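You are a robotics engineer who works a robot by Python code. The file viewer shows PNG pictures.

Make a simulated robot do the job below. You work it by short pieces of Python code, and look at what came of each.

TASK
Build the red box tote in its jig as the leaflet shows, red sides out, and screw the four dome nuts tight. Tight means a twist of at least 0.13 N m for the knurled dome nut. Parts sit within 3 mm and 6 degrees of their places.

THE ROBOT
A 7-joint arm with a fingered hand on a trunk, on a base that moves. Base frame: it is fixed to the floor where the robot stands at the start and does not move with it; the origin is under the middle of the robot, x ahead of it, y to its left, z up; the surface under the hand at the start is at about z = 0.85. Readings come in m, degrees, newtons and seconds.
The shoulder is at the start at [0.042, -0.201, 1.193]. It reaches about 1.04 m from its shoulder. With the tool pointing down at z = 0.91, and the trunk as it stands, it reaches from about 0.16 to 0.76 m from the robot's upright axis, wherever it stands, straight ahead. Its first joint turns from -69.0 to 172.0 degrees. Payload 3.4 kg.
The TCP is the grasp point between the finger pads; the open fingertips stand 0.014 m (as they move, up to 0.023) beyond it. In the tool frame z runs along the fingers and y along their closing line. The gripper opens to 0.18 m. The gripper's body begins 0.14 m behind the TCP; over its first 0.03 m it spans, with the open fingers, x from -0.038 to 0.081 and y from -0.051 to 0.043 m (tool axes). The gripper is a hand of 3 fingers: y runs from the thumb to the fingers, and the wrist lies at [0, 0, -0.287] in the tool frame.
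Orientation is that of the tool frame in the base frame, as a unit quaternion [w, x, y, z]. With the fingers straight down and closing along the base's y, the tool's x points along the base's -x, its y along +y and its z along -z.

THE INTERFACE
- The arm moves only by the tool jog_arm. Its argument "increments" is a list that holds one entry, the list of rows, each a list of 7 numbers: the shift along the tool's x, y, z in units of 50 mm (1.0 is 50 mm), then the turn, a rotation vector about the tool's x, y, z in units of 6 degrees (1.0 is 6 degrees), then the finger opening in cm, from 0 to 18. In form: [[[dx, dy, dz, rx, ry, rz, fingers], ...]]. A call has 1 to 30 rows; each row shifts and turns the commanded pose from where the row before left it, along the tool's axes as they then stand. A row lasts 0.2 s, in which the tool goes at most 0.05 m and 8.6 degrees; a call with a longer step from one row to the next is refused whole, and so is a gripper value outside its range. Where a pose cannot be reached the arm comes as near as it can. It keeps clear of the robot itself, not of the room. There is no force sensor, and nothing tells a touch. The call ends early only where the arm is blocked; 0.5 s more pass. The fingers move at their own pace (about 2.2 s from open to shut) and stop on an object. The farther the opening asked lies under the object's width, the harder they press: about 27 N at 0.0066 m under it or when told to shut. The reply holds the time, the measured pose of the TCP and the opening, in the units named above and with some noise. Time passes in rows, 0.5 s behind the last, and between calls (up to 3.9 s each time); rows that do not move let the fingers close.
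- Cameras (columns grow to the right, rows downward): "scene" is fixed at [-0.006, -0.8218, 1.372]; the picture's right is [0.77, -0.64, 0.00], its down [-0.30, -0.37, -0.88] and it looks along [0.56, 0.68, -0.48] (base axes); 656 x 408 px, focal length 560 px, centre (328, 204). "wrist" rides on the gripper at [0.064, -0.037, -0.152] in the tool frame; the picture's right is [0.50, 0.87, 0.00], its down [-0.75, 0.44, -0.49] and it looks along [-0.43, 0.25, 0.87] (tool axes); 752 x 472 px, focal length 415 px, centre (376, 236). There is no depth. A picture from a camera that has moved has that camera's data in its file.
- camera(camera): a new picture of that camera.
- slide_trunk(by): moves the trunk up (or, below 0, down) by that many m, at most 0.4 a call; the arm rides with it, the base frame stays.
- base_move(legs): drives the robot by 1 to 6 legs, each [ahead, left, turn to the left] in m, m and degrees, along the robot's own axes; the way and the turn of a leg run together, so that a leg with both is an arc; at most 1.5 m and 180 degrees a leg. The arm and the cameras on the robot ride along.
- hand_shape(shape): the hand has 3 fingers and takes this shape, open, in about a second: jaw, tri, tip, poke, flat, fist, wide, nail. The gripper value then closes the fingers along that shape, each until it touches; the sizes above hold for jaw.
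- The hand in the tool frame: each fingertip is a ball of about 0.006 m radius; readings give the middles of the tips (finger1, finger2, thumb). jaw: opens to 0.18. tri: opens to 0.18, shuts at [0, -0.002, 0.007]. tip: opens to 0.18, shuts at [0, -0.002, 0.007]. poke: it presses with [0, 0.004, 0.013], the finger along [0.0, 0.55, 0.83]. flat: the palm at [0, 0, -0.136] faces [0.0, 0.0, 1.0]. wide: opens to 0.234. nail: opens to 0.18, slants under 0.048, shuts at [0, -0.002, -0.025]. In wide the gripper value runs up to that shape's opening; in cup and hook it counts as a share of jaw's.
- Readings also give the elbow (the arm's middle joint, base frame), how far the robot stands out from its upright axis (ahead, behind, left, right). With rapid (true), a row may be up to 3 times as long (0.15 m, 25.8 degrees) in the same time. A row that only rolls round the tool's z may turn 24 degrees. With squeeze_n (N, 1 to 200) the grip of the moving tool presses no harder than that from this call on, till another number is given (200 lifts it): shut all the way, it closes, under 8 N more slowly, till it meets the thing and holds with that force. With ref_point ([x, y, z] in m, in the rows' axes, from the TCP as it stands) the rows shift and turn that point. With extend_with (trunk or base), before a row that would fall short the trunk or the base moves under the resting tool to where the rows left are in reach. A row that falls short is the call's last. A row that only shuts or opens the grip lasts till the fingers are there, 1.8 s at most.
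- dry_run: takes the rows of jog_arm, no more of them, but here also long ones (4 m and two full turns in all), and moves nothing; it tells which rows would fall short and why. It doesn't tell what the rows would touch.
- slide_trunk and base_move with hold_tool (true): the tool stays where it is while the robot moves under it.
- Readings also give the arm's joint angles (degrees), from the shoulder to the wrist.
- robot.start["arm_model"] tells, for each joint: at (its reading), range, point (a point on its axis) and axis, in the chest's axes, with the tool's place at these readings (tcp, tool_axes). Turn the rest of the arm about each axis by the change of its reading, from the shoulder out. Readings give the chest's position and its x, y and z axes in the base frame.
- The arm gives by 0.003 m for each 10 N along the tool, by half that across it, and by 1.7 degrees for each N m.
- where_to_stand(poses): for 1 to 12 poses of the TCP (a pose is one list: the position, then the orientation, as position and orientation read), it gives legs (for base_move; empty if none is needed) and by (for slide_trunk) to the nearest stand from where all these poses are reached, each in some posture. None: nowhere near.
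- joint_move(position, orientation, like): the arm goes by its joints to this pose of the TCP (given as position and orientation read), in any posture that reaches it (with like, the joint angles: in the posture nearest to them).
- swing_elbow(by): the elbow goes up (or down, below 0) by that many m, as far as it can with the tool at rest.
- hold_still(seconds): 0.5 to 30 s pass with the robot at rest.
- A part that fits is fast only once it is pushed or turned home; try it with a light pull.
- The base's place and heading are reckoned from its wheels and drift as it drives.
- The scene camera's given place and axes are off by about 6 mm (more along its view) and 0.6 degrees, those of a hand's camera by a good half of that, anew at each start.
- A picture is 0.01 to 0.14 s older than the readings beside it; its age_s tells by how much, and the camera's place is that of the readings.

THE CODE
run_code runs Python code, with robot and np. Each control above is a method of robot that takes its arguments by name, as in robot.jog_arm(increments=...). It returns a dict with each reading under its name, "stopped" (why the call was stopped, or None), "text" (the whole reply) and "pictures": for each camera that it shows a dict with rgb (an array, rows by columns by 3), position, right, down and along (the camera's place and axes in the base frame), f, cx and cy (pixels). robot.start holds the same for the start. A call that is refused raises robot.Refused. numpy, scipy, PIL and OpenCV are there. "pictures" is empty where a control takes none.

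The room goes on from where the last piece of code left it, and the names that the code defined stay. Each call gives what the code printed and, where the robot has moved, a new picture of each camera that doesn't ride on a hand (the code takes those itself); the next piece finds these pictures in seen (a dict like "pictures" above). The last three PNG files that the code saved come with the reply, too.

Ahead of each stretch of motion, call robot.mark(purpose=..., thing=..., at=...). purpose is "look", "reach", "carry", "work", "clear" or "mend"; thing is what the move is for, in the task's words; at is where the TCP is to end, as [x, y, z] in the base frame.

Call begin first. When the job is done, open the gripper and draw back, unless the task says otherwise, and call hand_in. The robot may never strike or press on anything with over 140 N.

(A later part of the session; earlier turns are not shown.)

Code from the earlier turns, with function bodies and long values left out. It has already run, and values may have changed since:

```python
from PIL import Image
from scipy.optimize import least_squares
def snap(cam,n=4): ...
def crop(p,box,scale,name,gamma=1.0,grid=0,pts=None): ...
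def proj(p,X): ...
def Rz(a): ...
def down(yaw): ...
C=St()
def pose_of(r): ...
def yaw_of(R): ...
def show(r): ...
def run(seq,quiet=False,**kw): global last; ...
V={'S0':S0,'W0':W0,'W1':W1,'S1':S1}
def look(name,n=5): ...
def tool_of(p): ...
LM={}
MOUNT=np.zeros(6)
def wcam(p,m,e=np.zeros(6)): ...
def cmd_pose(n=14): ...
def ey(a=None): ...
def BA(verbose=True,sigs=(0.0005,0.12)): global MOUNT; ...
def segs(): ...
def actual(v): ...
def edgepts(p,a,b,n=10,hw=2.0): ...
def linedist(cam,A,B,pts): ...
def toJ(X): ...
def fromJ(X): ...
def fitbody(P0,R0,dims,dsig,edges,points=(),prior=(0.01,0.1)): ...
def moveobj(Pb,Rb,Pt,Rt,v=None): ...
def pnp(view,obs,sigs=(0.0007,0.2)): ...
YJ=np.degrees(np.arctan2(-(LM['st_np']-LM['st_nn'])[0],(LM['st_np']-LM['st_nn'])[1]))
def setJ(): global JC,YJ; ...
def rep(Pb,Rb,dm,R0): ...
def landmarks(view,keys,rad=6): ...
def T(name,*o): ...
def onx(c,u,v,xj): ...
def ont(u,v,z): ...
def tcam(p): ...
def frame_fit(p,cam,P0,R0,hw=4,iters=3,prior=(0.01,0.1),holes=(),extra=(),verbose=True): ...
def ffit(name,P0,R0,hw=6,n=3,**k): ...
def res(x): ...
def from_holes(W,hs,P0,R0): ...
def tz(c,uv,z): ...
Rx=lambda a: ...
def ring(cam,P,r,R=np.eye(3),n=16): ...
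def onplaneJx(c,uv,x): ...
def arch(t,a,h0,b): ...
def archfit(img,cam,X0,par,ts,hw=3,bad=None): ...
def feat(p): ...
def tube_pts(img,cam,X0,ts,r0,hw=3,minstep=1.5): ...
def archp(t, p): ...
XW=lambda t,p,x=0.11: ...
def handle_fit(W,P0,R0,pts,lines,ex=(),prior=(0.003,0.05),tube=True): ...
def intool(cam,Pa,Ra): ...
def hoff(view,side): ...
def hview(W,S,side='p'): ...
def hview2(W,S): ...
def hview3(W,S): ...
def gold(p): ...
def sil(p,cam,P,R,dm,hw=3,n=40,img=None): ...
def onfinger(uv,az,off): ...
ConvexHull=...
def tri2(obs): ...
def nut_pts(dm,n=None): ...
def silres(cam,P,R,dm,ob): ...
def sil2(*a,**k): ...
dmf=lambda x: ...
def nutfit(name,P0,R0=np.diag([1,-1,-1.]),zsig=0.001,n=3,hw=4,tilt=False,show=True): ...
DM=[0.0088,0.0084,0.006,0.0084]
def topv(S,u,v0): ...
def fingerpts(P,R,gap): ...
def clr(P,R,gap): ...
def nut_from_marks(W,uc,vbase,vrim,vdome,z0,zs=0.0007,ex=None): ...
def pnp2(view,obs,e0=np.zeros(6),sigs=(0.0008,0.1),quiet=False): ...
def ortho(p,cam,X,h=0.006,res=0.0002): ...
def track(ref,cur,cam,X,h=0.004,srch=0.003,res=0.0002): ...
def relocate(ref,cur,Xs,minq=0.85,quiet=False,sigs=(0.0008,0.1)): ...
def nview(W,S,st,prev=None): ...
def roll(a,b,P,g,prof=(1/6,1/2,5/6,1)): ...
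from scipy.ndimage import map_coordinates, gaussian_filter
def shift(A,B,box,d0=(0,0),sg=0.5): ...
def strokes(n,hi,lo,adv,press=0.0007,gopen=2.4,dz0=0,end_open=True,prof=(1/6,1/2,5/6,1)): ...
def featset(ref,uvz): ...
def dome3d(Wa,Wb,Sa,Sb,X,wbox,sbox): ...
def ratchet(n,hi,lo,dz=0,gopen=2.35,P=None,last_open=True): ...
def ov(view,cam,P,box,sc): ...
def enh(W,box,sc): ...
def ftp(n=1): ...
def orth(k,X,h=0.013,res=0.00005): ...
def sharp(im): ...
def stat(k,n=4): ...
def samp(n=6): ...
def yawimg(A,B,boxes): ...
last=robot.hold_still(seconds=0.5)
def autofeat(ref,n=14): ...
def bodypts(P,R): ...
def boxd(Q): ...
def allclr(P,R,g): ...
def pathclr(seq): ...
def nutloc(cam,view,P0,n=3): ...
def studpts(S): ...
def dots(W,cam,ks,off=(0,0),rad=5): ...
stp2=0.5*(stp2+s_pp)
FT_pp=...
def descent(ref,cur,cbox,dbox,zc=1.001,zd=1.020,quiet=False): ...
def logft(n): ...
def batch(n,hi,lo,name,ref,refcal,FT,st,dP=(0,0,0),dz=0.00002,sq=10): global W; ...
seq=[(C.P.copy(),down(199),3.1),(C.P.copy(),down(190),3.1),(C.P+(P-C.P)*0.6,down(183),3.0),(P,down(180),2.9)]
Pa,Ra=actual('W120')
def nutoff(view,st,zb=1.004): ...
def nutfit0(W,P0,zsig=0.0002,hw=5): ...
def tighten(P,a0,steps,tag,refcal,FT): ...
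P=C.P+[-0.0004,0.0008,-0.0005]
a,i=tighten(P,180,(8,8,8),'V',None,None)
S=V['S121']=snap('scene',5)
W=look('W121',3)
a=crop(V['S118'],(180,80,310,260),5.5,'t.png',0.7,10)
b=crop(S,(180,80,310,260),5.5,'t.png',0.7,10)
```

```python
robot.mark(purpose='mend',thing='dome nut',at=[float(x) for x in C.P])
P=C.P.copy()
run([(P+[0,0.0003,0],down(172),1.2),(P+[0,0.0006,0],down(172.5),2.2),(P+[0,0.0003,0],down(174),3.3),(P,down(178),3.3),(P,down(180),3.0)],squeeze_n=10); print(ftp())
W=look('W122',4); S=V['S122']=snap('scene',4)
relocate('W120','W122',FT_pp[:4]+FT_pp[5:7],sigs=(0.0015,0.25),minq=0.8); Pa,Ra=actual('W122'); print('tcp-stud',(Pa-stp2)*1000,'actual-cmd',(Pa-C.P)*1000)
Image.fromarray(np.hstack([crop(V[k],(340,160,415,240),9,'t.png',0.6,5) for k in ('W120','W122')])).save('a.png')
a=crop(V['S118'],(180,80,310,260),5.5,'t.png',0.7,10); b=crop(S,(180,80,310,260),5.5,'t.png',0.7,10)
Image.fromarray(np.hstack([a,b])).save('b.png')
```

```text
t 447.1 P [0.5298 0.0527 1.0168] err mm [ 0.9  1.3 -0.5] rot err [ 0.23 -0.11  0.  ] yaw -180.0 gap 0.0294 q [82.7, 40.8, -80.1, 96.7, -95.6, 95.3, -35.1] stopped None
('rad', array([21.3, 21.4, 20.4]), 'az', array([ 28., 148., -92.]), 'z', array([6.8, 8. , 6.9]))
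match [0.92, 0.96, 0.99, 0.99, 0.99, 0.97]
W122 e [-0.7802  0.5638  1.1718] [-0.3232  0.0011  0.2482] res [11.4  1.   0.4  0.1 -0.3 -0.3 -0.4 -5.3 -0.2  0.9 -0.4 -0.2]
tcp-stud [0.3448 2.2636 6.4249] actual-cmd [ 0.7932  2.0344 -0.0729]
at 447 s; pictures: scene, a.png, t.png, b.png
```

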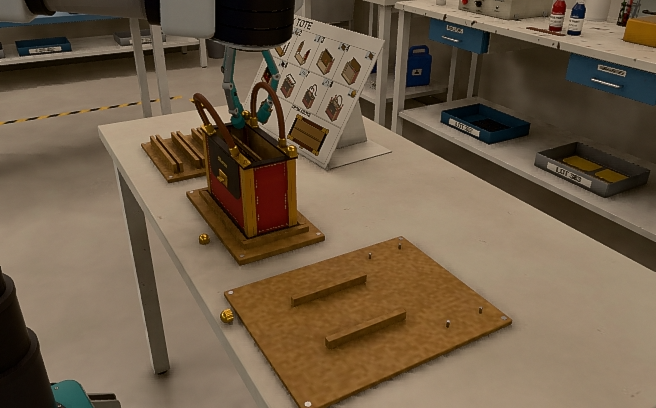

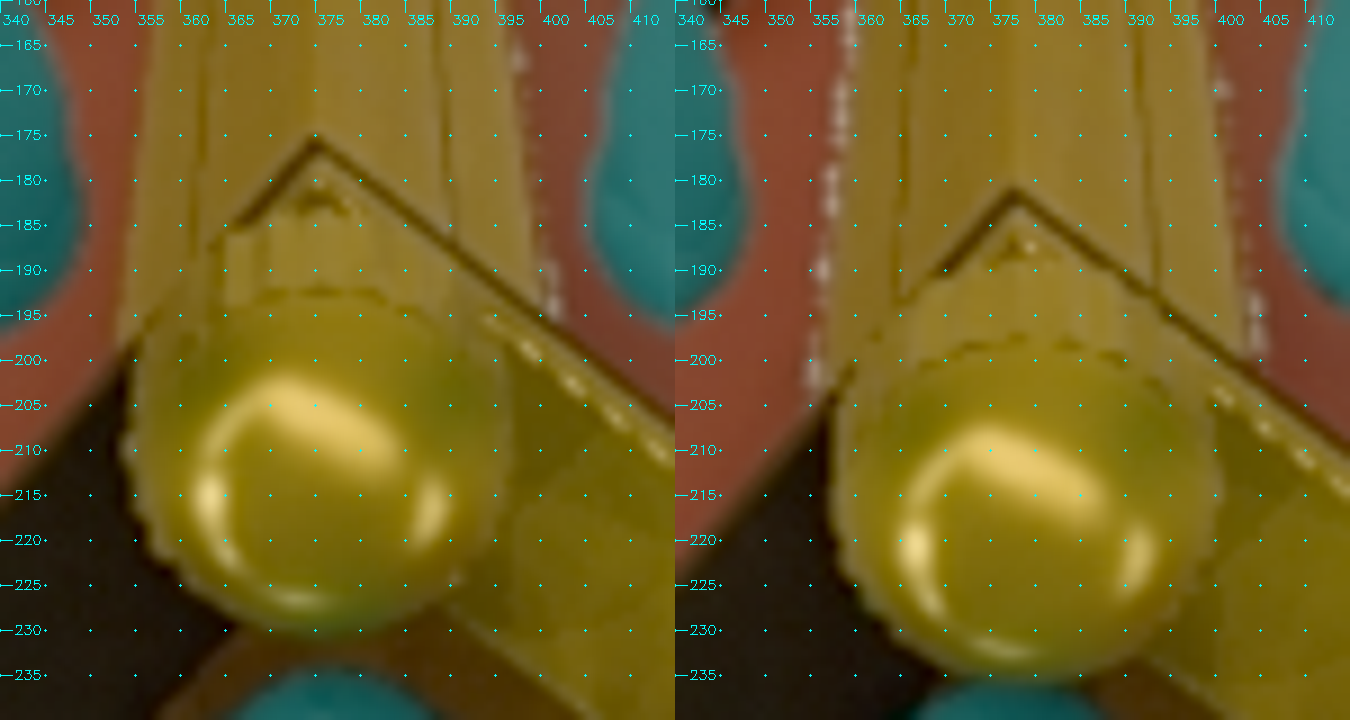

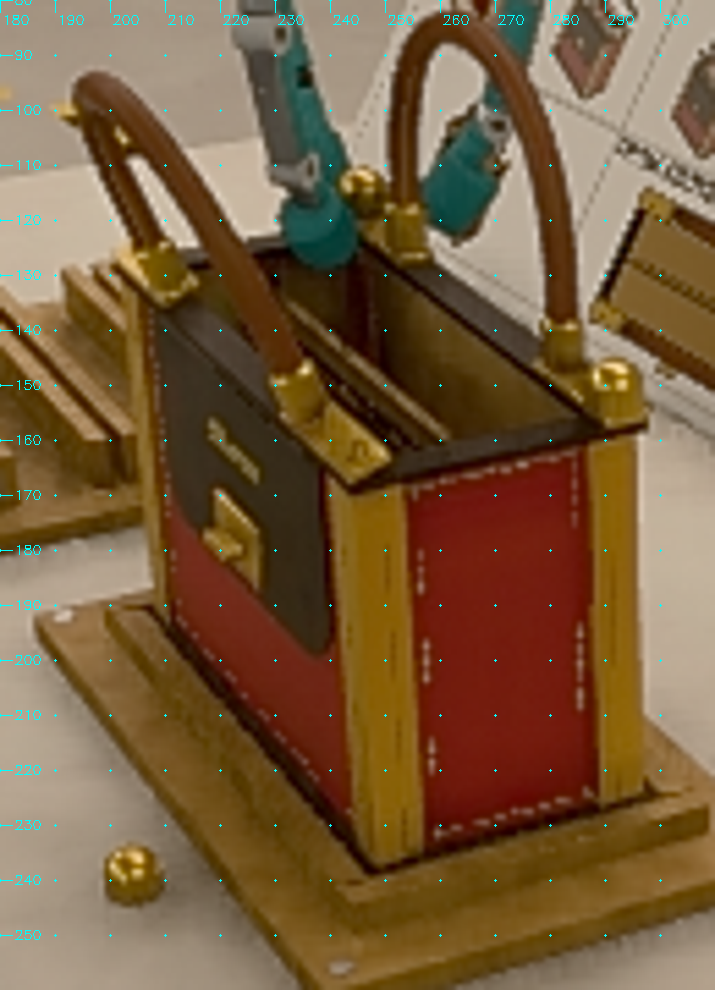

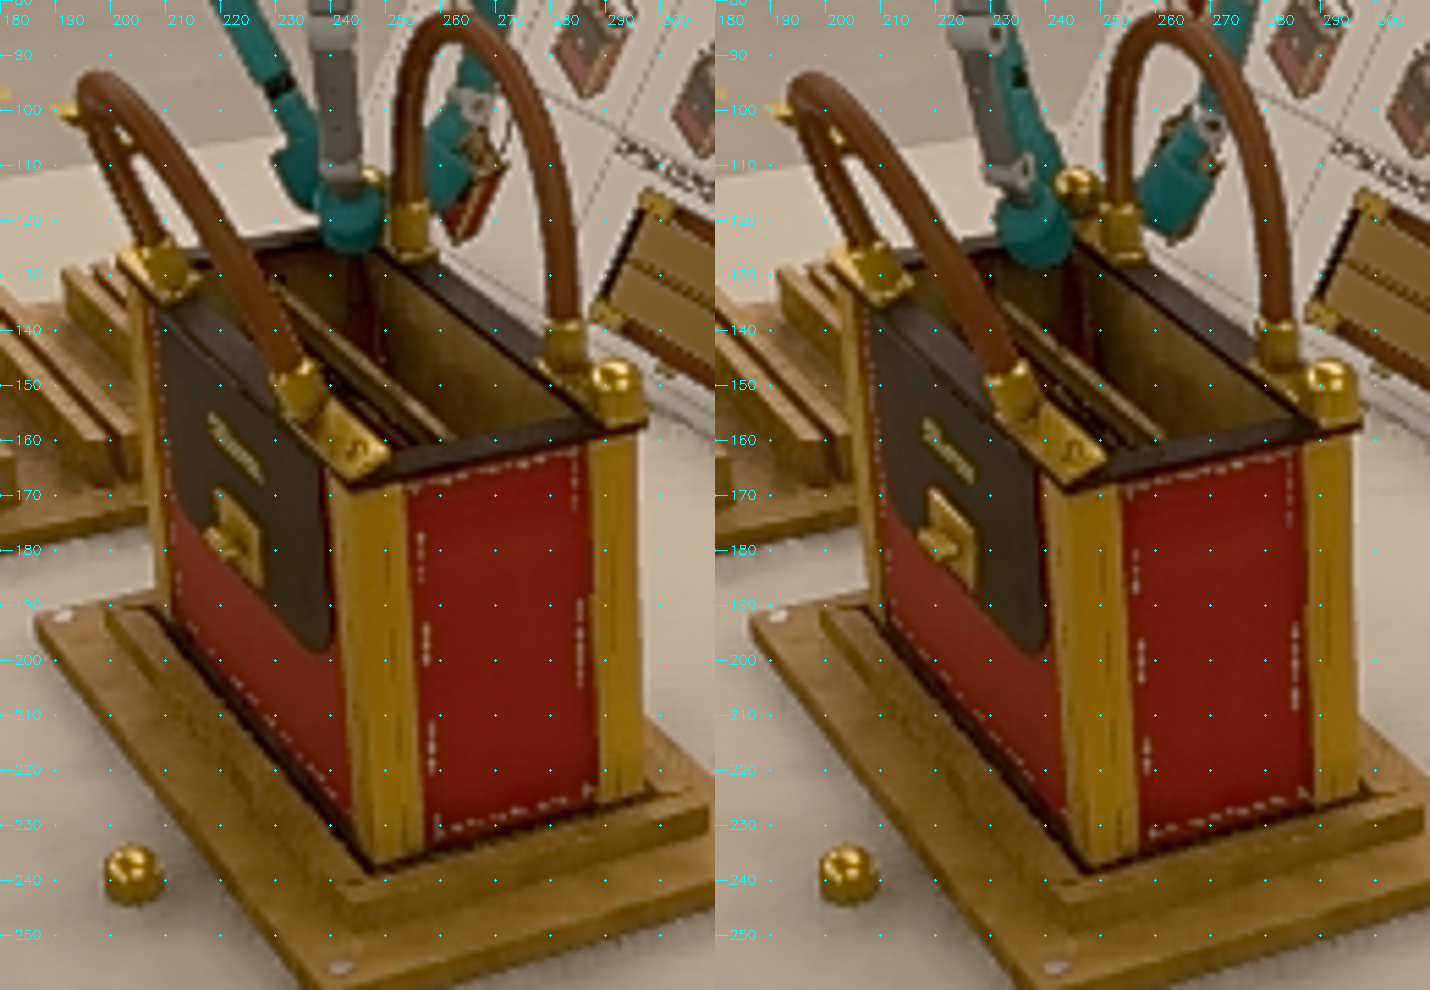

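```python
robot.mark(purpose='work',thing='dome nut',at=[float(x) for x in C.P])
def gstate(a,P,tag):
    Wk=look(tag,3); ft=np.array(last['fingertips'])*1000
    A=np.c_[2*ft[:,:2],np.ones(3)]; s=np.linalg.solve(A,(ft[:,:2]**2).sum(1)); Rc=np.sqrt(s[2]+s[0]**2+s[1]**2)
    lag=(yaw_of(pose_of(last)[1])-a+180)%360-180; lag2=(yaw_of(tool_of(Wk)[1])-a+180)%360-180
    az=np.degrees(np.arctan2(ft[:,1]-s[1],ft[:,0]-s[0]))%360
    gaps=np.array([(az[1]-az[0])%360,(az[2]-az[1])%360,(az[0]-az[2])%360])
    latl=[ft[i,:2]@[-np.sin(np.radians(z)),np.cos(np.radians(z))] for i,z in enumerate((30,150,-90))]
    print('psi',a,'lag',round(lag,2),round(lag2,2),'err',((np.array(last['position'])-P)*1000).round(1),'R',round(Rc,1),'centre',s[:2].round(1),'gaps',gaps.round(0),'side',np.round(latl,1),'z',ft[:,2],'j7+psi',round(last['joint angles'][6]+a,1))
    return Rc,gaps,lag
P=C.P+[-0.0018,-0.0024,0.0]
run([(P,down(179),2.5),(P,down(178),2.3),(P,down(178),0)],squeeze_n=18,quiet=True)
Rc,gaps,lag=gstate(178,P,'X0')
Image.fromarray(np.hstack([crop(V[k],(340,160,415,240),9,'t.png',0.6,5) for k in ('W122','X0')])).save('a.png')
```

```text
psi 178 lag 0.17 0.13 err [ 2.7 -0.2  0.4] R 12.6 centre [-0.9 -0.6] gaps [104. 133. 123.] side [ 1.7 -0.8  0.2] z [6.3 5.4 5.9] j7+psi 145.0
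at 449 s; pictures: scene, t.png, a.png
```

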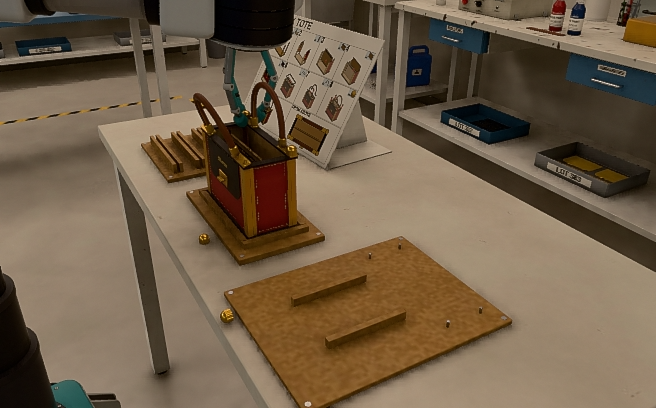

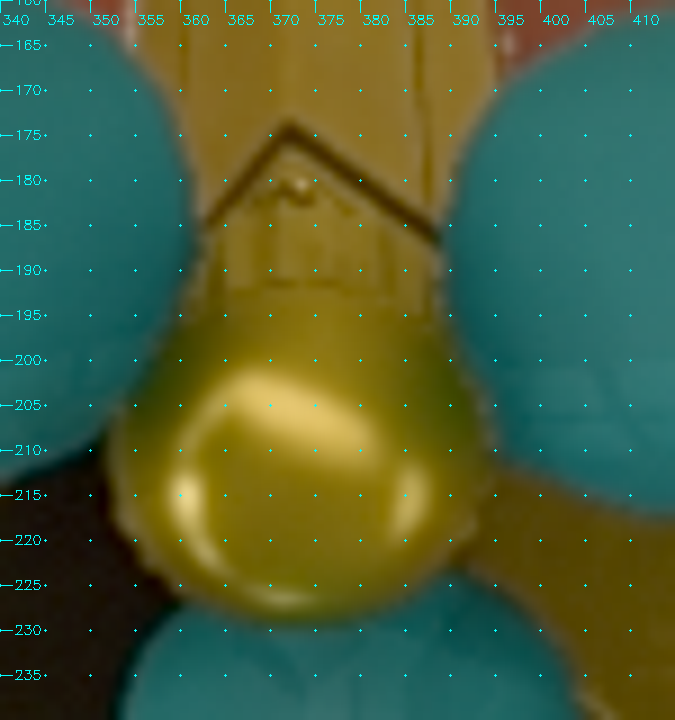

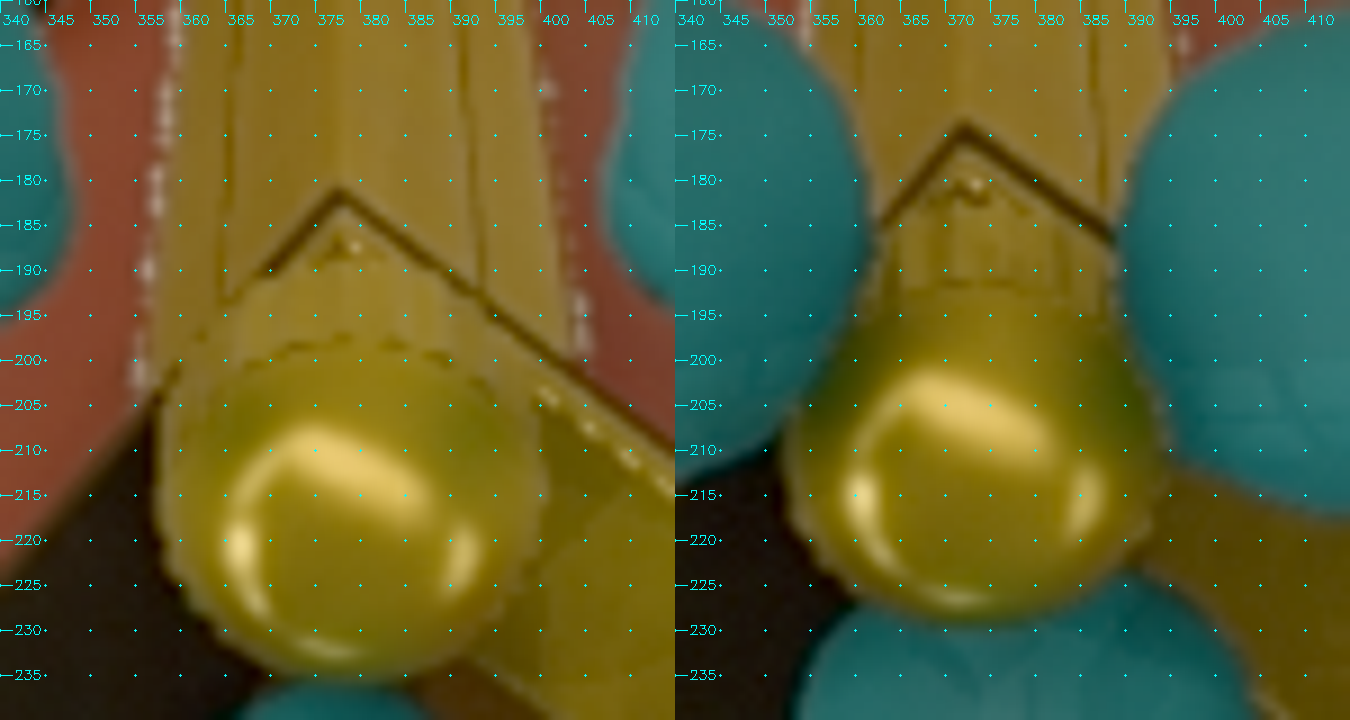

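```python
a=178; ks=[]
for i in range(4):
    run([(P,down(a-4),0),(P,down(a-8),0)],squeeze_n=19,quiet=True); a-=8
    Rc,gaps,lag=gstate(a,P,'X%d'%(i+1)); ks.append('X%d'%(i+1))
    if gaps.max()>150 or Rc<9: break
Image.fromarray(np.hstack([crop(V[k],(345,170,410,240),5.7,'t.png',0.6,10) for k in ks])).save('a.png')
Image.fromarray(np.hstack([crop(V[k],(346,200,372,232),14,'t.png',0.55,2) for k in ['X0']+ks[:3]])).save('b.png')
```

```text
psi 170 lag 0.02 -0.01 err [ 2.2 -0.4  0.3] R 12.1 centre [-0.6 -1.1] gaps [100. 143. 117.] side [-0.5 -2.9  0.2] z [5.8 5.3 5.9] j7+psi 145.2
psi 162 lag 0.05 0.11 err [ 2.6 -0.3  0.3] R 11.4 centre [-0.1 -1.8] gaps [108. 133. 119.] side [-1.4 -0.7  0.2] z [5.6 4.6 5.9] j7+psi 145.1
psi 154 lag 0.23 0.02 err [ 3.  -0.2  0.3] R 11.6 centre [-0.3 -1.6] gaps [110. 133. 117.] side [-1.4 -0.6  0.2] z [5.6 6.8 5.9] j7+psi 145.0
psi 146 lag 0.54 0.51 err [ 3.2 -0.4  0.5] R 11.9 centre [-1.8 -1.1] gaps [126. 133. 101.] side [-2.5  0.7 -0.3] z [5.6 5.7 6.1] j7+psi 144.6
at 453 s; pictures: scene, a.png, t.png, b.png
```

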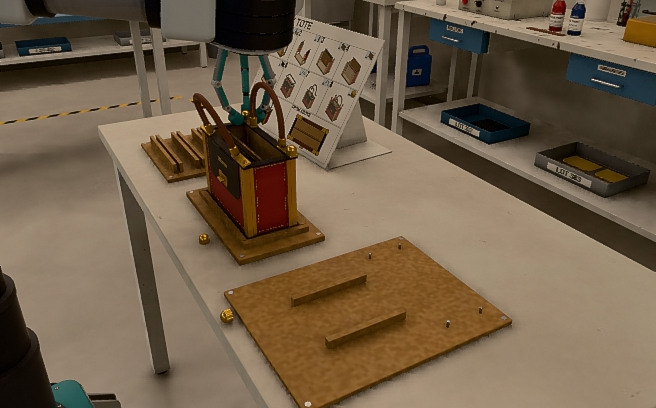

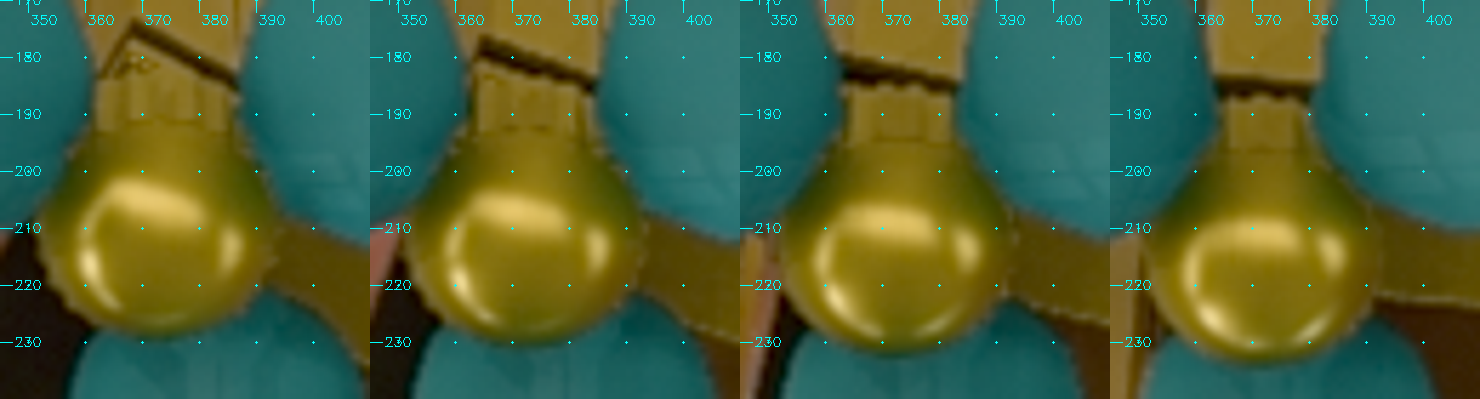

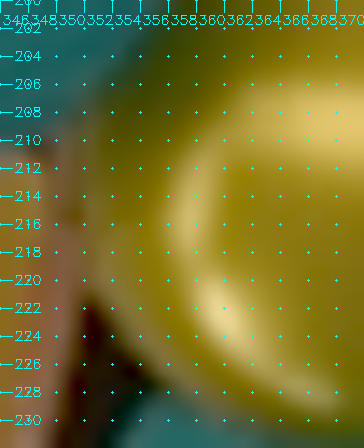

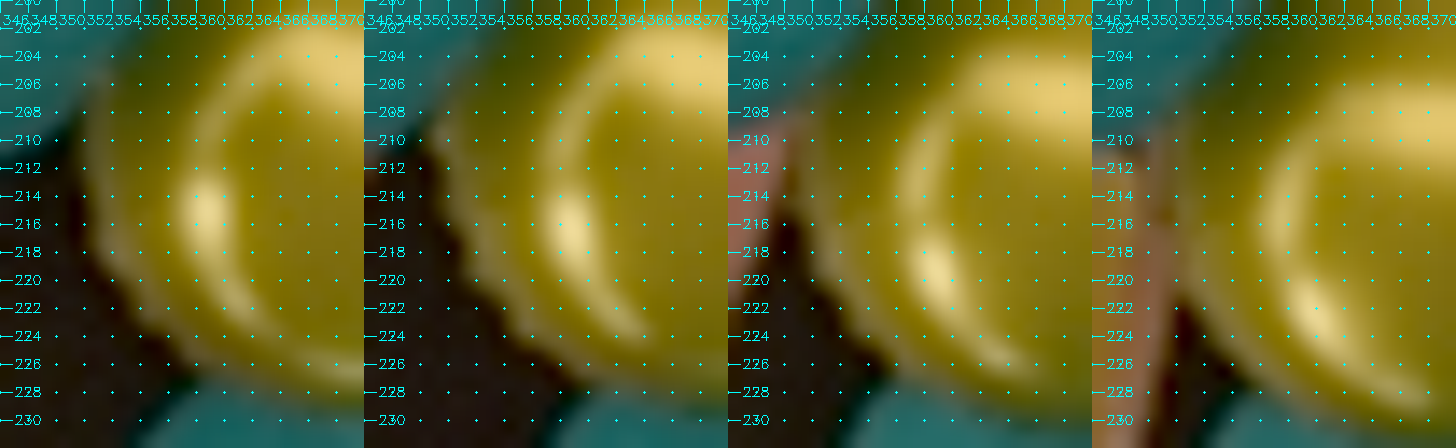

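```python
def hp(W,box,sc,g=3):
    a=W['rgb'].sum(2); h=a-gaussian_filter(a,2.2); h=h[box[1]:box[3],box[0]:box[2]]; im=np.clip(128+g*h,0,255).astype(np.uint8)
    return np.array(Image.fromarray(im).resize((im.shape[1]*sc,im.shape[0]*sc),Image.BICUBIC))
look('X4b',10)
ks=['X0','X1','X2','X3','X4b']
ims=[np.hstack([crop(V[k],(356,176,392,202),11,'t.png',0.55,2),np.repeat(hp(V[k],(356,176,392,202),11,5)[...,None],3,2),crop(V[k],(346,208,382,234),11,'t.png',0.55,2)]) for k in ks]
Image.fromarray(np.vstack(ims)).save('a.png')
```

```text
at 453 s; pictures: t.png, a.png
```

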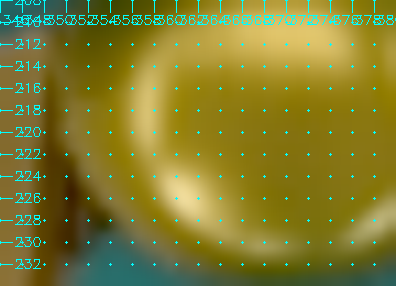

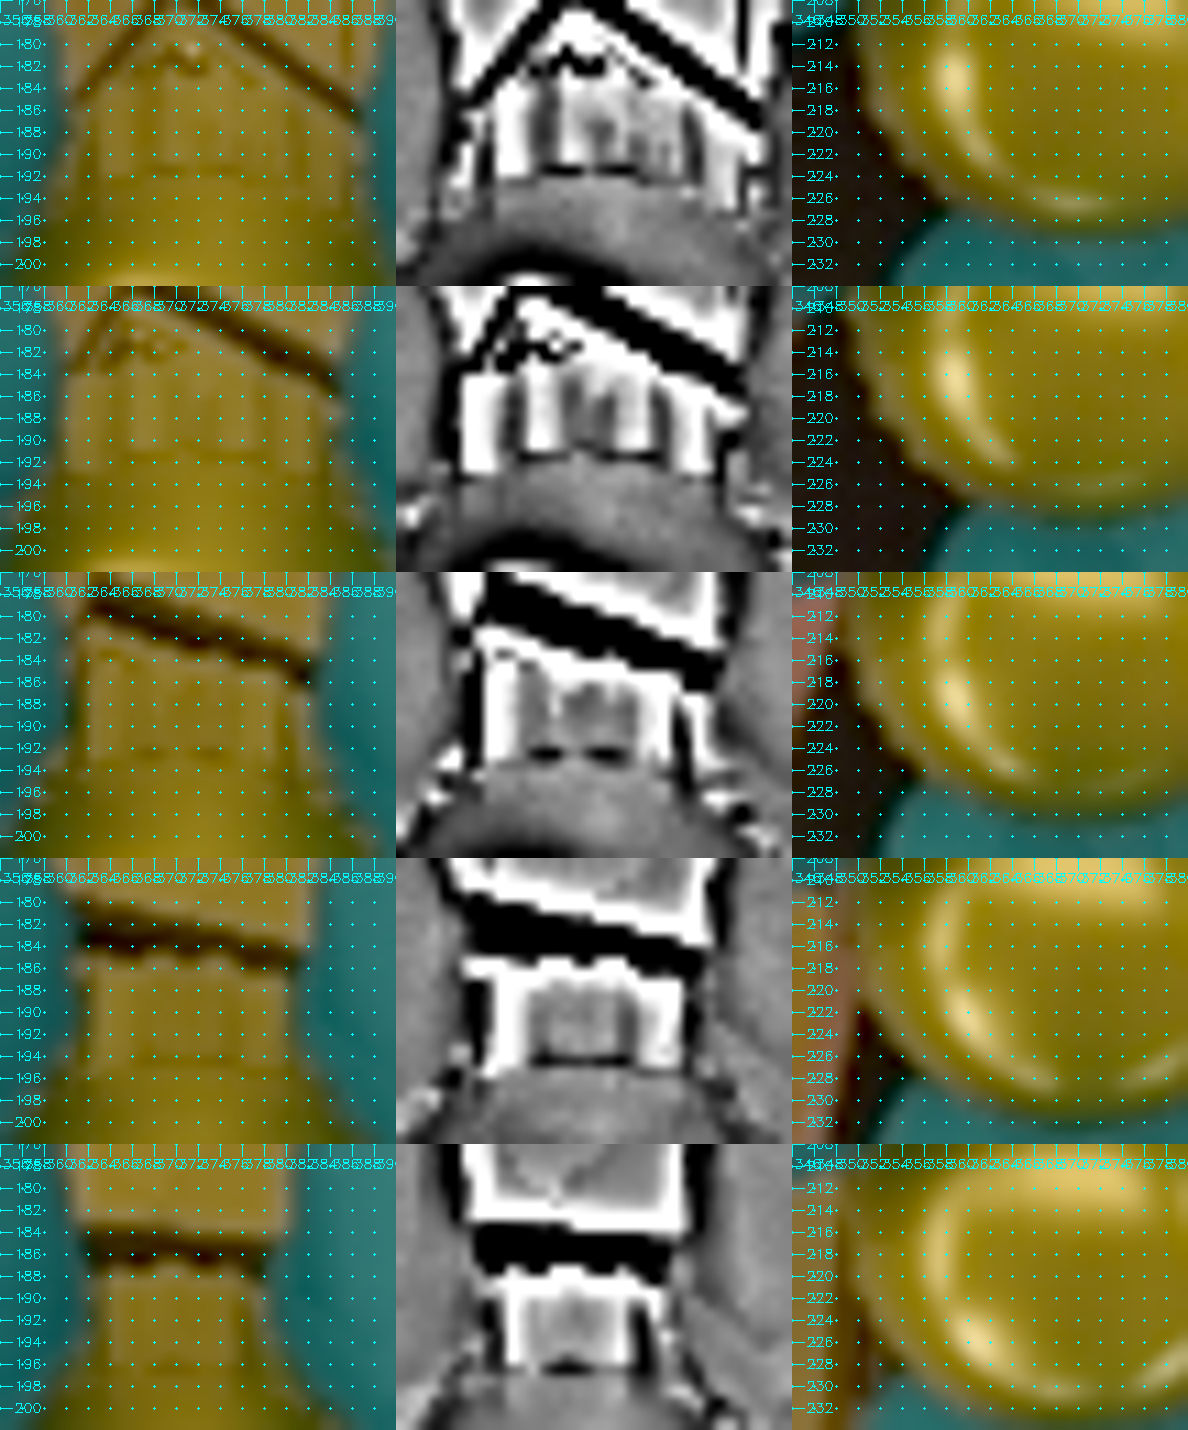

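```python
run([(P,down(146),2.6)],quiet=True); show(last); print(ftp()); W=look('X5',8); print('release',yawimg(V['X4b'],W,[(u,v,0.86) for u,v in [proj(wcam(W,MOUNT),LM[k]).astype(int) for k in('jig_pp','jig_pn','rack_nn','rack_pn')] if 14<u<738 and 14<v<458]+[(330,100,0.87),(440,100,0.87),(600,110,0.87)]))
ks=['W119','W122','X5','W108','K0','U6']
Image.fromarray(np.vstack([np.hstack([crop(V[k],(348,168,408,240),8.6,'t.png',0.55,4) for k in kk]) for kk in (ks[:3],ks[3:])])).save('a.png')
```

```text
t 454.6 P [0.5297 0.0491 1.018 ] err mm [2.6 0.1 0.7] rot err [-0.32 -0.26  0.03] yaw 146.0 gap 0.0249 q [81.9, 41.0, -78.8, 97.2, -96.4, 96.3, -1.0] stopped None
('rad', array([13.8, 15.9, 16.7]), 'az', array([ 18., 155., -90.]), 'z', array([5.5, 5.6, 5.9]))
release (array([-3.9277, -1.9088,  1.908 ,  0.7572, -1.2496, -0.5883]), 6)
at 455 s; pictures: scene, t.png, a.png
```

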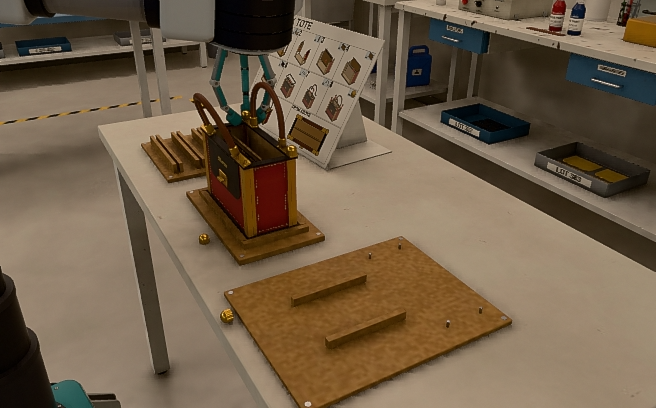

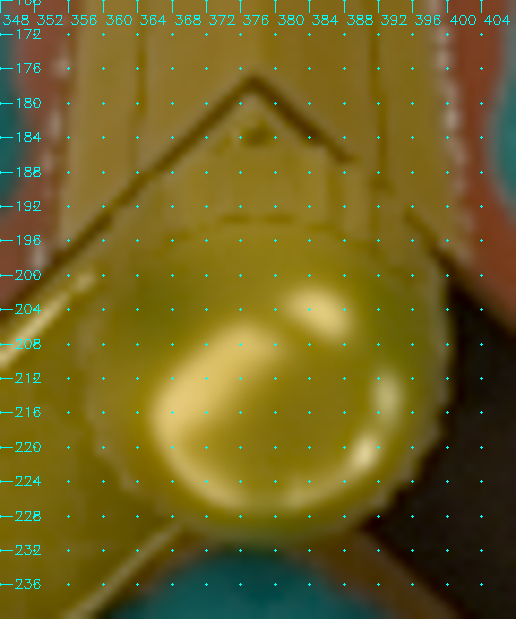

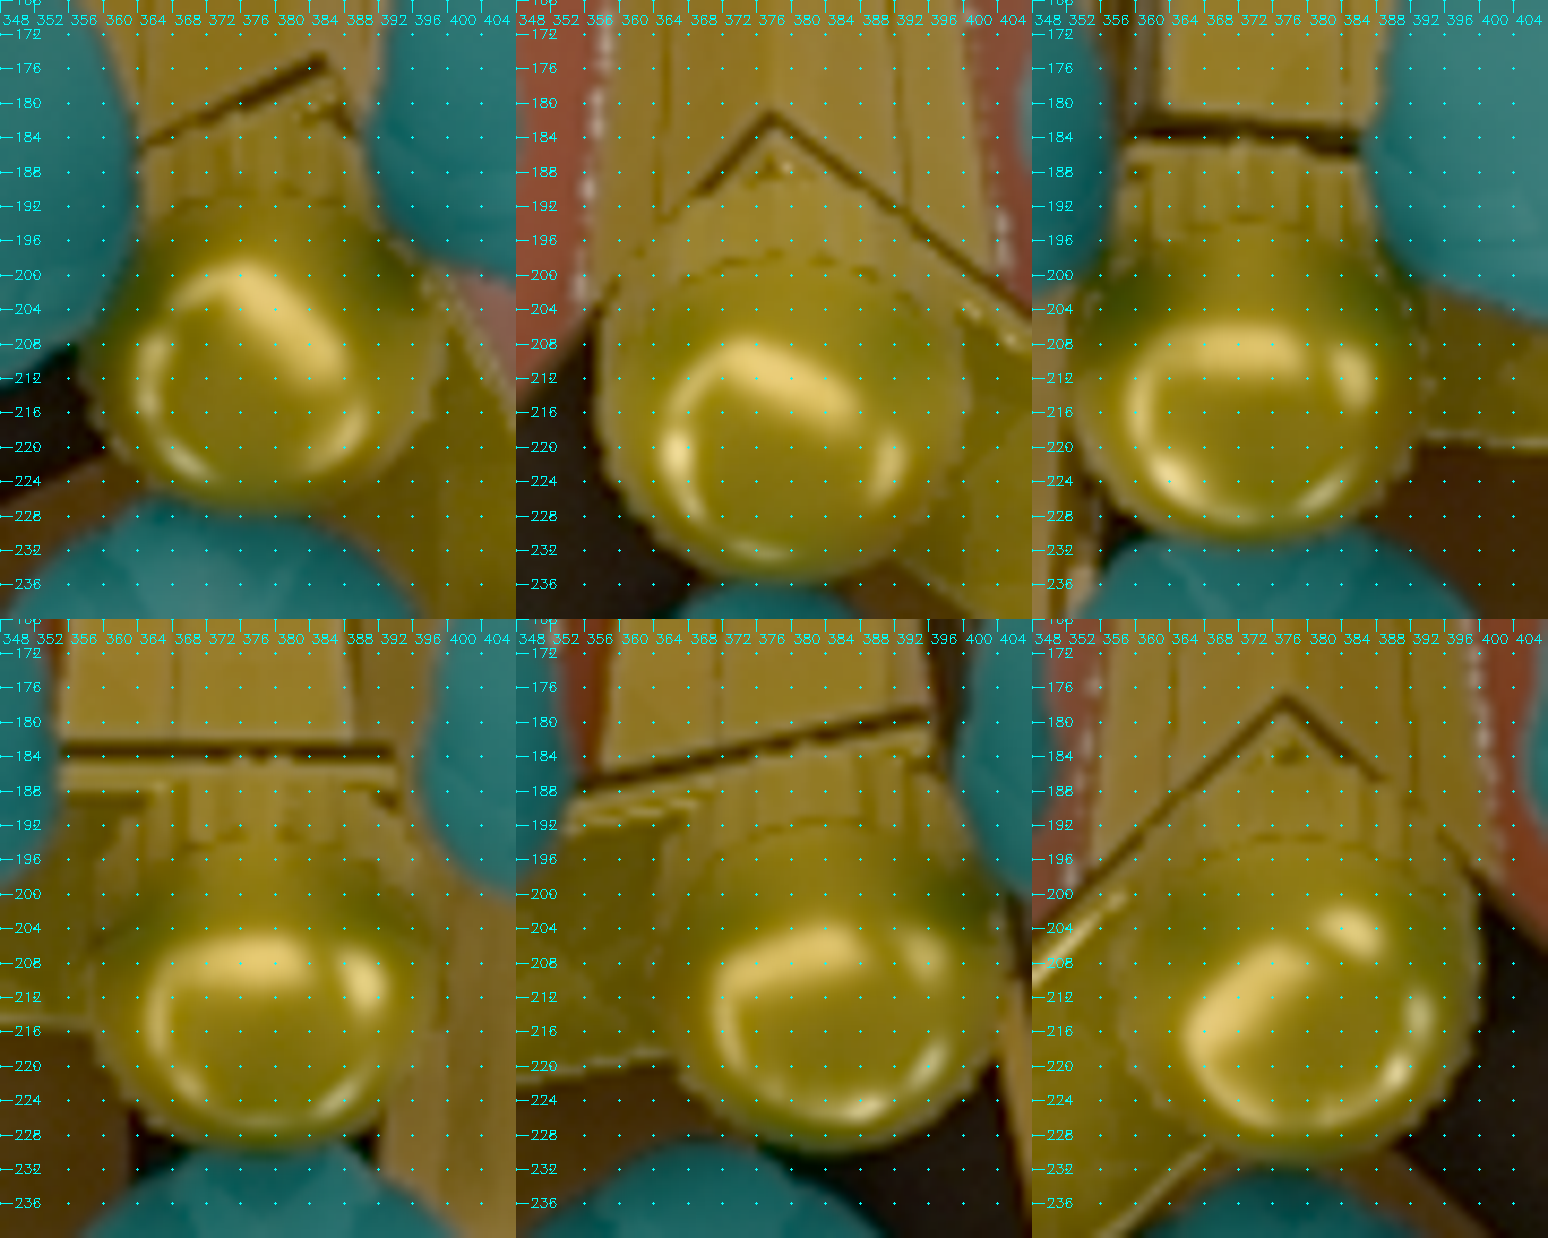

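```python
def nutmarks(W,uc0,vd0):
    """dome outline by edge fit: returns centre u, and far outline v"""
    return None
M2={'W119':((385.9,174.0),378.1,227.4),'W120':((375.0,175.2),375.2,230.4),'W122':((377.5,180.6),378.7,235.8),'X5':((358.3,180.9),373.0,231.3),'X1':((368.0,173.2),371.5,229.2)}
M1={'W108':((393.8,182.2),378.7,229.6),'K0':((396.0,177.8),384.7,230.0),'U6':((377.5,176.3),379.0,231.2),'T0':((390.3,176.5),379.3,227.2)}
def relfit(M,st,sgn):
    ks=list(M); cams={k:wcam(V[k],MOUNT) for k in ks}
    def f(x):
        o=[]
        for i,k in enumerate(ks):
            c,uc,vd=M[k]; Xc=tz(cams[k],np.array(c),0.9985); Pn=np.r_[Xc[:2]+(Rz(YJ)@np.r_[x[:2],0])[:2],x[2]]
            U=proj(cams[k],Pn+nut_pts(DM)); o+=[(U[:,0].min()+U[:,0].max())/2-uc,U[:,1].max()-vd]
        return np.array(o)
    s=least_squares(f,np.array([-0.007,-0.007*sgn,1.004]),x_scale=0.001,max_nfev=15); print('nut from corner (J mm)',(s.x[:2]*1000).round(2),'base z',round(s.x[2],4),'res',s.fun.round(1)); return s.x
relfit(M1,LM['st_pn'],-1); relfit(M2,stp2,1);
```

```text
nut from corner (J mm) [-7.5   6.86] base z 1.0051 res [-0.5  0.3  0.4 -0.8 -0.3 -0.3  0.2  0.8]
nut from corner (J mm) [-8.1  -7.11] base z 1.0048 res [-0.6  0.4  0.4 -0.4 -0.6  0.  -0.7  0.7  1.4 -0.7]
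at 455 s; pictures: none, as the robot has not moved
```

```python
P=C.P+[-0.0003,0.0005,0]
run([(C.P.copy(),down(149),3.3),(C.P.copy(),down(163),3.3),(P,down(171),3.2),(P,down(178),2.8),(P,down(181),2.5)],quiet=True); show(last); print(ftp())
W=look('Y0',5)
crop(W,(340,160,415,240),9,'a.png',0.6,5);
```

```text
t 456.2 P [0.5278 0.0508 1.017 ] err mm [ 1.   1.3 -0.3] rot err [ 0.11  0.   -0.08] yaw -179.1 gap 0.0245 q [82.3, 41.1, -79.4, 97.1, -95.8, 95.9, -35.9] stopped None
('rad', array([17.9, 16.5, 18. ]), 'az', array([ 29., 153., -91.]), 'z', array([6.5, 6.5, 6.7]))
at 456 s; pictures: scene, a.png
```

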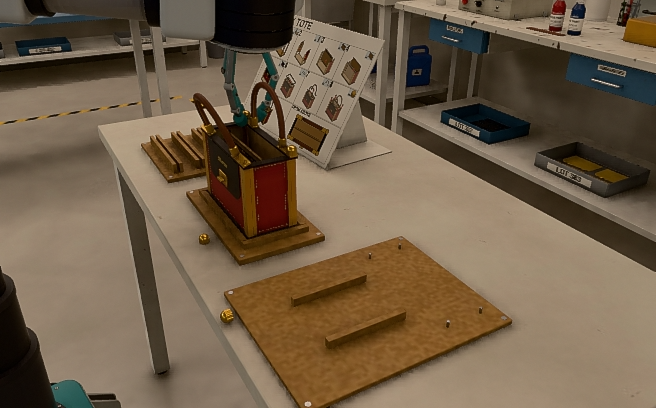

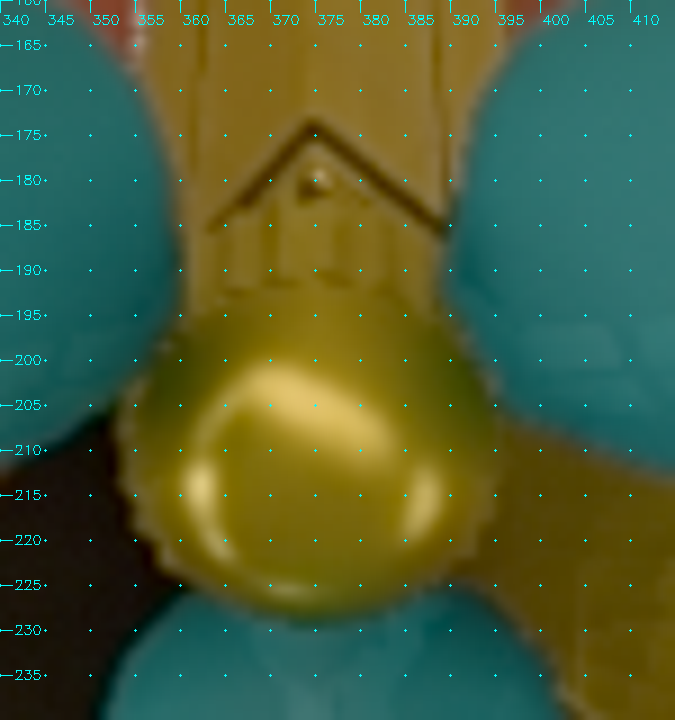

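```python
r=robot.dry_run(increments=[[[0,0,0,0,0,0,2.5]]]); print(r['text'])
W=look('Y0b',2); 
Image.fromarray(np.hstack([crop(V[k],(320,140,435,260),6,'t.png',0.6,10) for k in ('W116','Y0b')])).save('a.png')
print(tool_of(W)[0]); print(robot.camera(camera='wrist')['text'])
```

```text
every row is in reach
fingertips at the last pose, as now bent (base frame): [[0.544, 0.042, 1.01], [0.514, 0.042, 1.011], [0.528, 0.068, 1.01]]
[0.5265 0.0499 1.0163]
taken
at 456 s; pictures: scene, t.png, a.png
```

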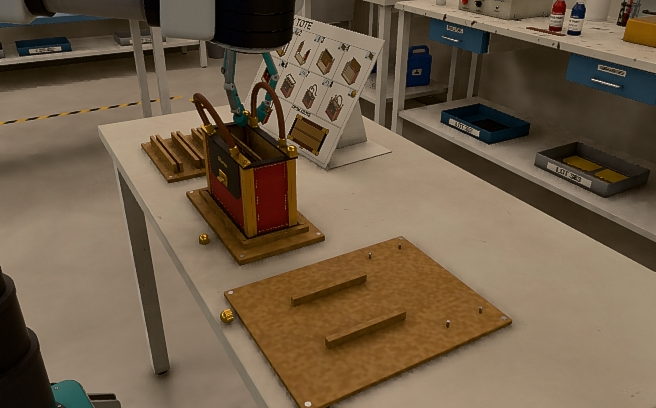

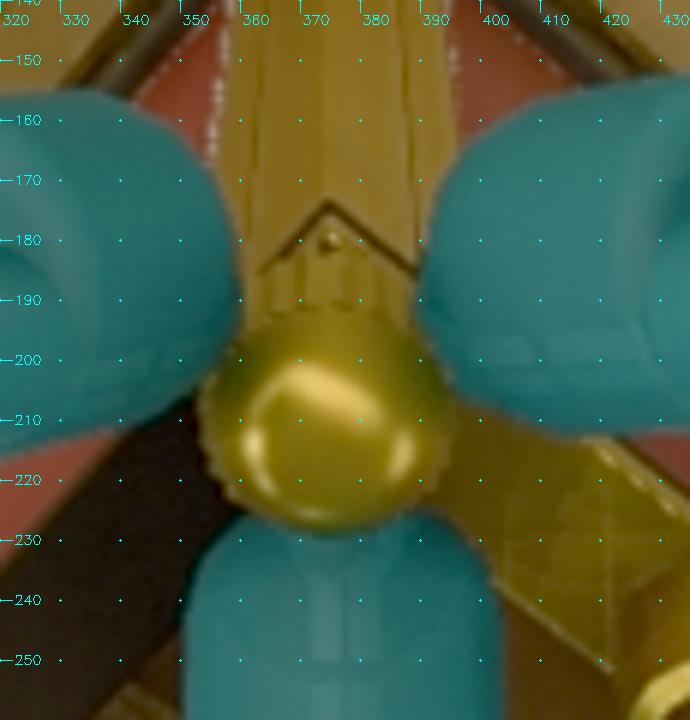

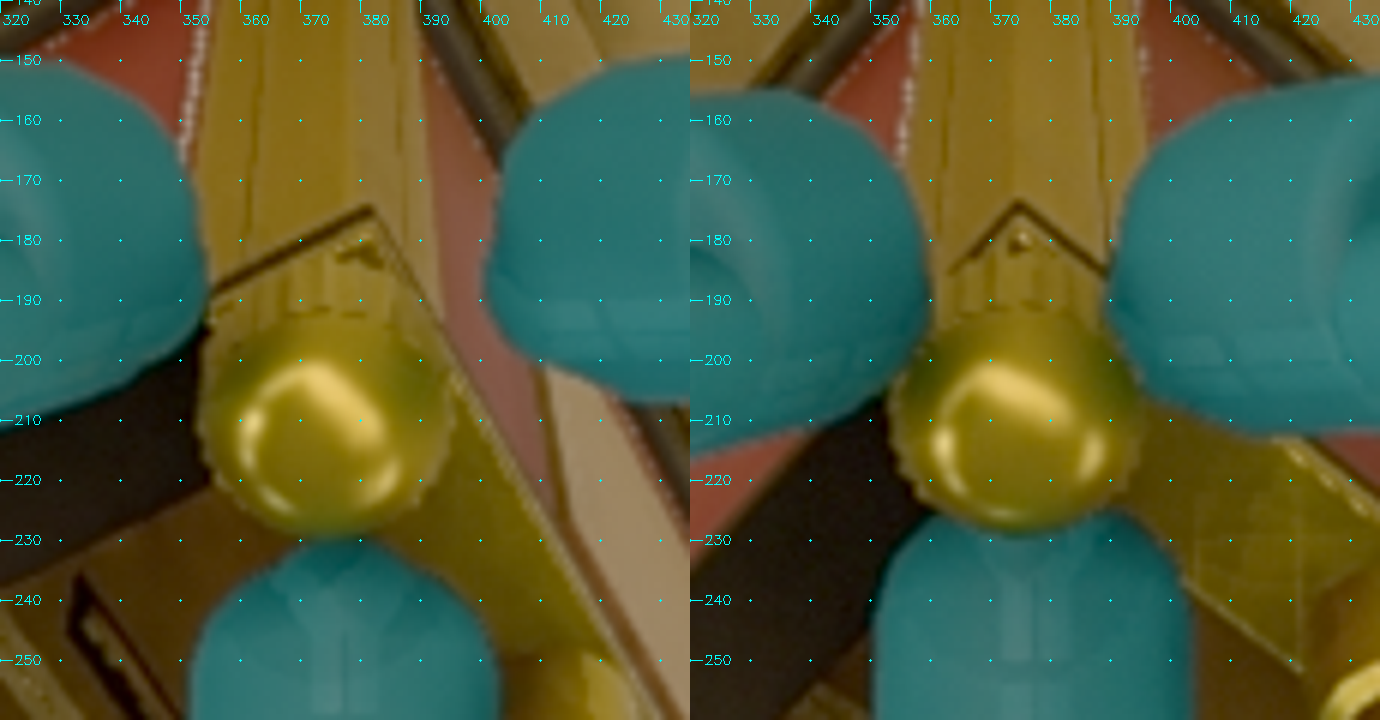

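```python
a=181
run([(P,down(a),0)],squeeze_n=24,quiet=True); Rc,gaps,lag=gstate(a,P,'Y1'); ks=['Y1']
for i in range(6):
    if gaps.max()>152 or Rc<8.8: print('stop'); break
    run([(P,down(a-4),0)],quiet=True); a-=4
    Rc,gaps,lag=gstate(a,P,'Y%d'%(i+2)); ks.append('Y%d'%(i+2))
Image.fromarray(np.hstack([crop(V[k],(348,170,406,240),3.8,'t.png',0.6,10) for k in ks])).save('a.png')
```

```text
psi 181 lag -0.2 -0.17 err [ 1.5  1.5 -0.1] R 12.0 centre [-0.1 -0.4] gaps [114. 127. 119.] side [-0.6 -1.1 -0.1] z [6.6 7.1 5.8] j7+psi 145.2
psi 177 lag 0.14 0.19 err [ 1.8  1.3 -0.2] R 12.4 centre [-0.9  0. ] gaps [114. 134. 112.] side [-0.6 -1.9 -0.1] z [6.6 6.6 5.8] j7+psi 144.9
psi 173 lag 0.46 0.33 err [0.7 4.6 0.1] R 10.7 centre [-2.6 -2. ] gaps [106. 150. 105.] side [-0.8 -0.  -0.1] z [5.9 6.  5.8] j7+psi 144.5
psi 169 lag 0.1 0.18 err [ 0.4  4.1 -0.1] R 11.1 centre [-0.7 -1.3] gaps [116. 135. 108.] side [-2.5 -0.8 -0.1] z [5.2 4.8 5.8] j7+psi 144.7
psi 165 lag 0.52 0.21 err [2.3 6.1 0.8] R 13.0 centre [-8.9  2. ] gaps [246.  56.  58.] side [ 2.8 14.9  0.5] z [5.1 1.9 4. ] j7+psi 144.2
stop
at 462 s; pictures: scene, t.png, a.png
```

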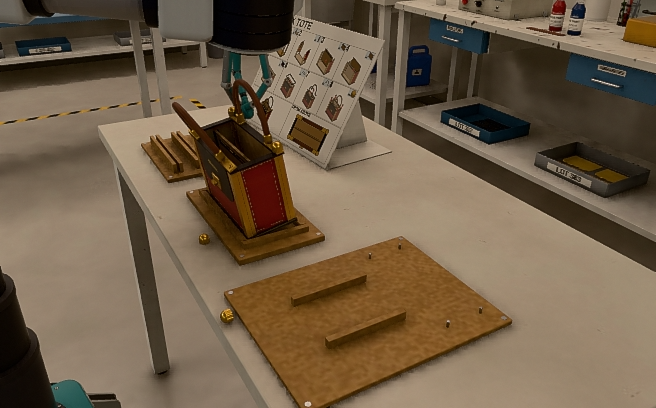

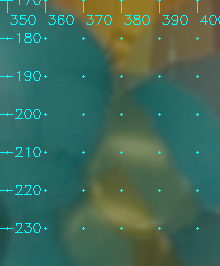

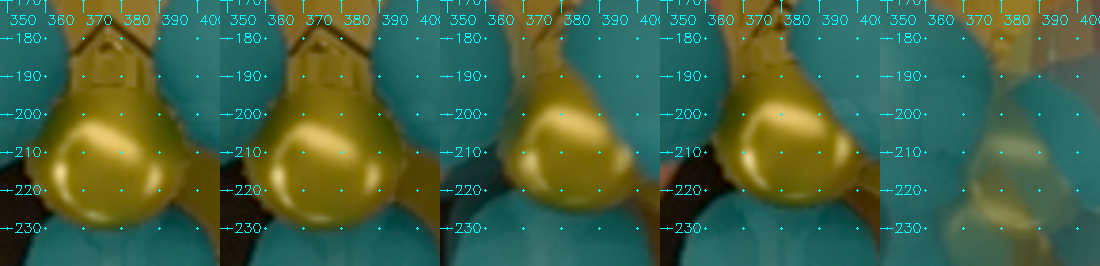

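```python
S=V['S130']=snap('scene',5); W=look('W130',4)
a=crop(V['S122'],(160,70,320,265),4.6,'t.png',0.7,10); b=crop(S,(160,70,320,265),4.6,'t.png',0.7,10)
Image.fromarray(np.hstack([a,b])).save('a.png')
crop(W,(0,0,752,472),1.8,'b.png',0.7,40)
crop(S,(205,75,285,155),11,'c.png',0.6,5)
print(tool_of(W)[0],yaw_of(tool_of(W)[1]),C.P)
print(np.abs(S['rgb']-snap('scene',5)['rgb'])[90:260,160:320].mean())
```

```text
[0.5294 0.0508 1.0159] 165.324467847692 [0.5268 0.0495 1.0173]
0.8819975490196078
at 467 s; pictures: a.png, b.png, c.png
```

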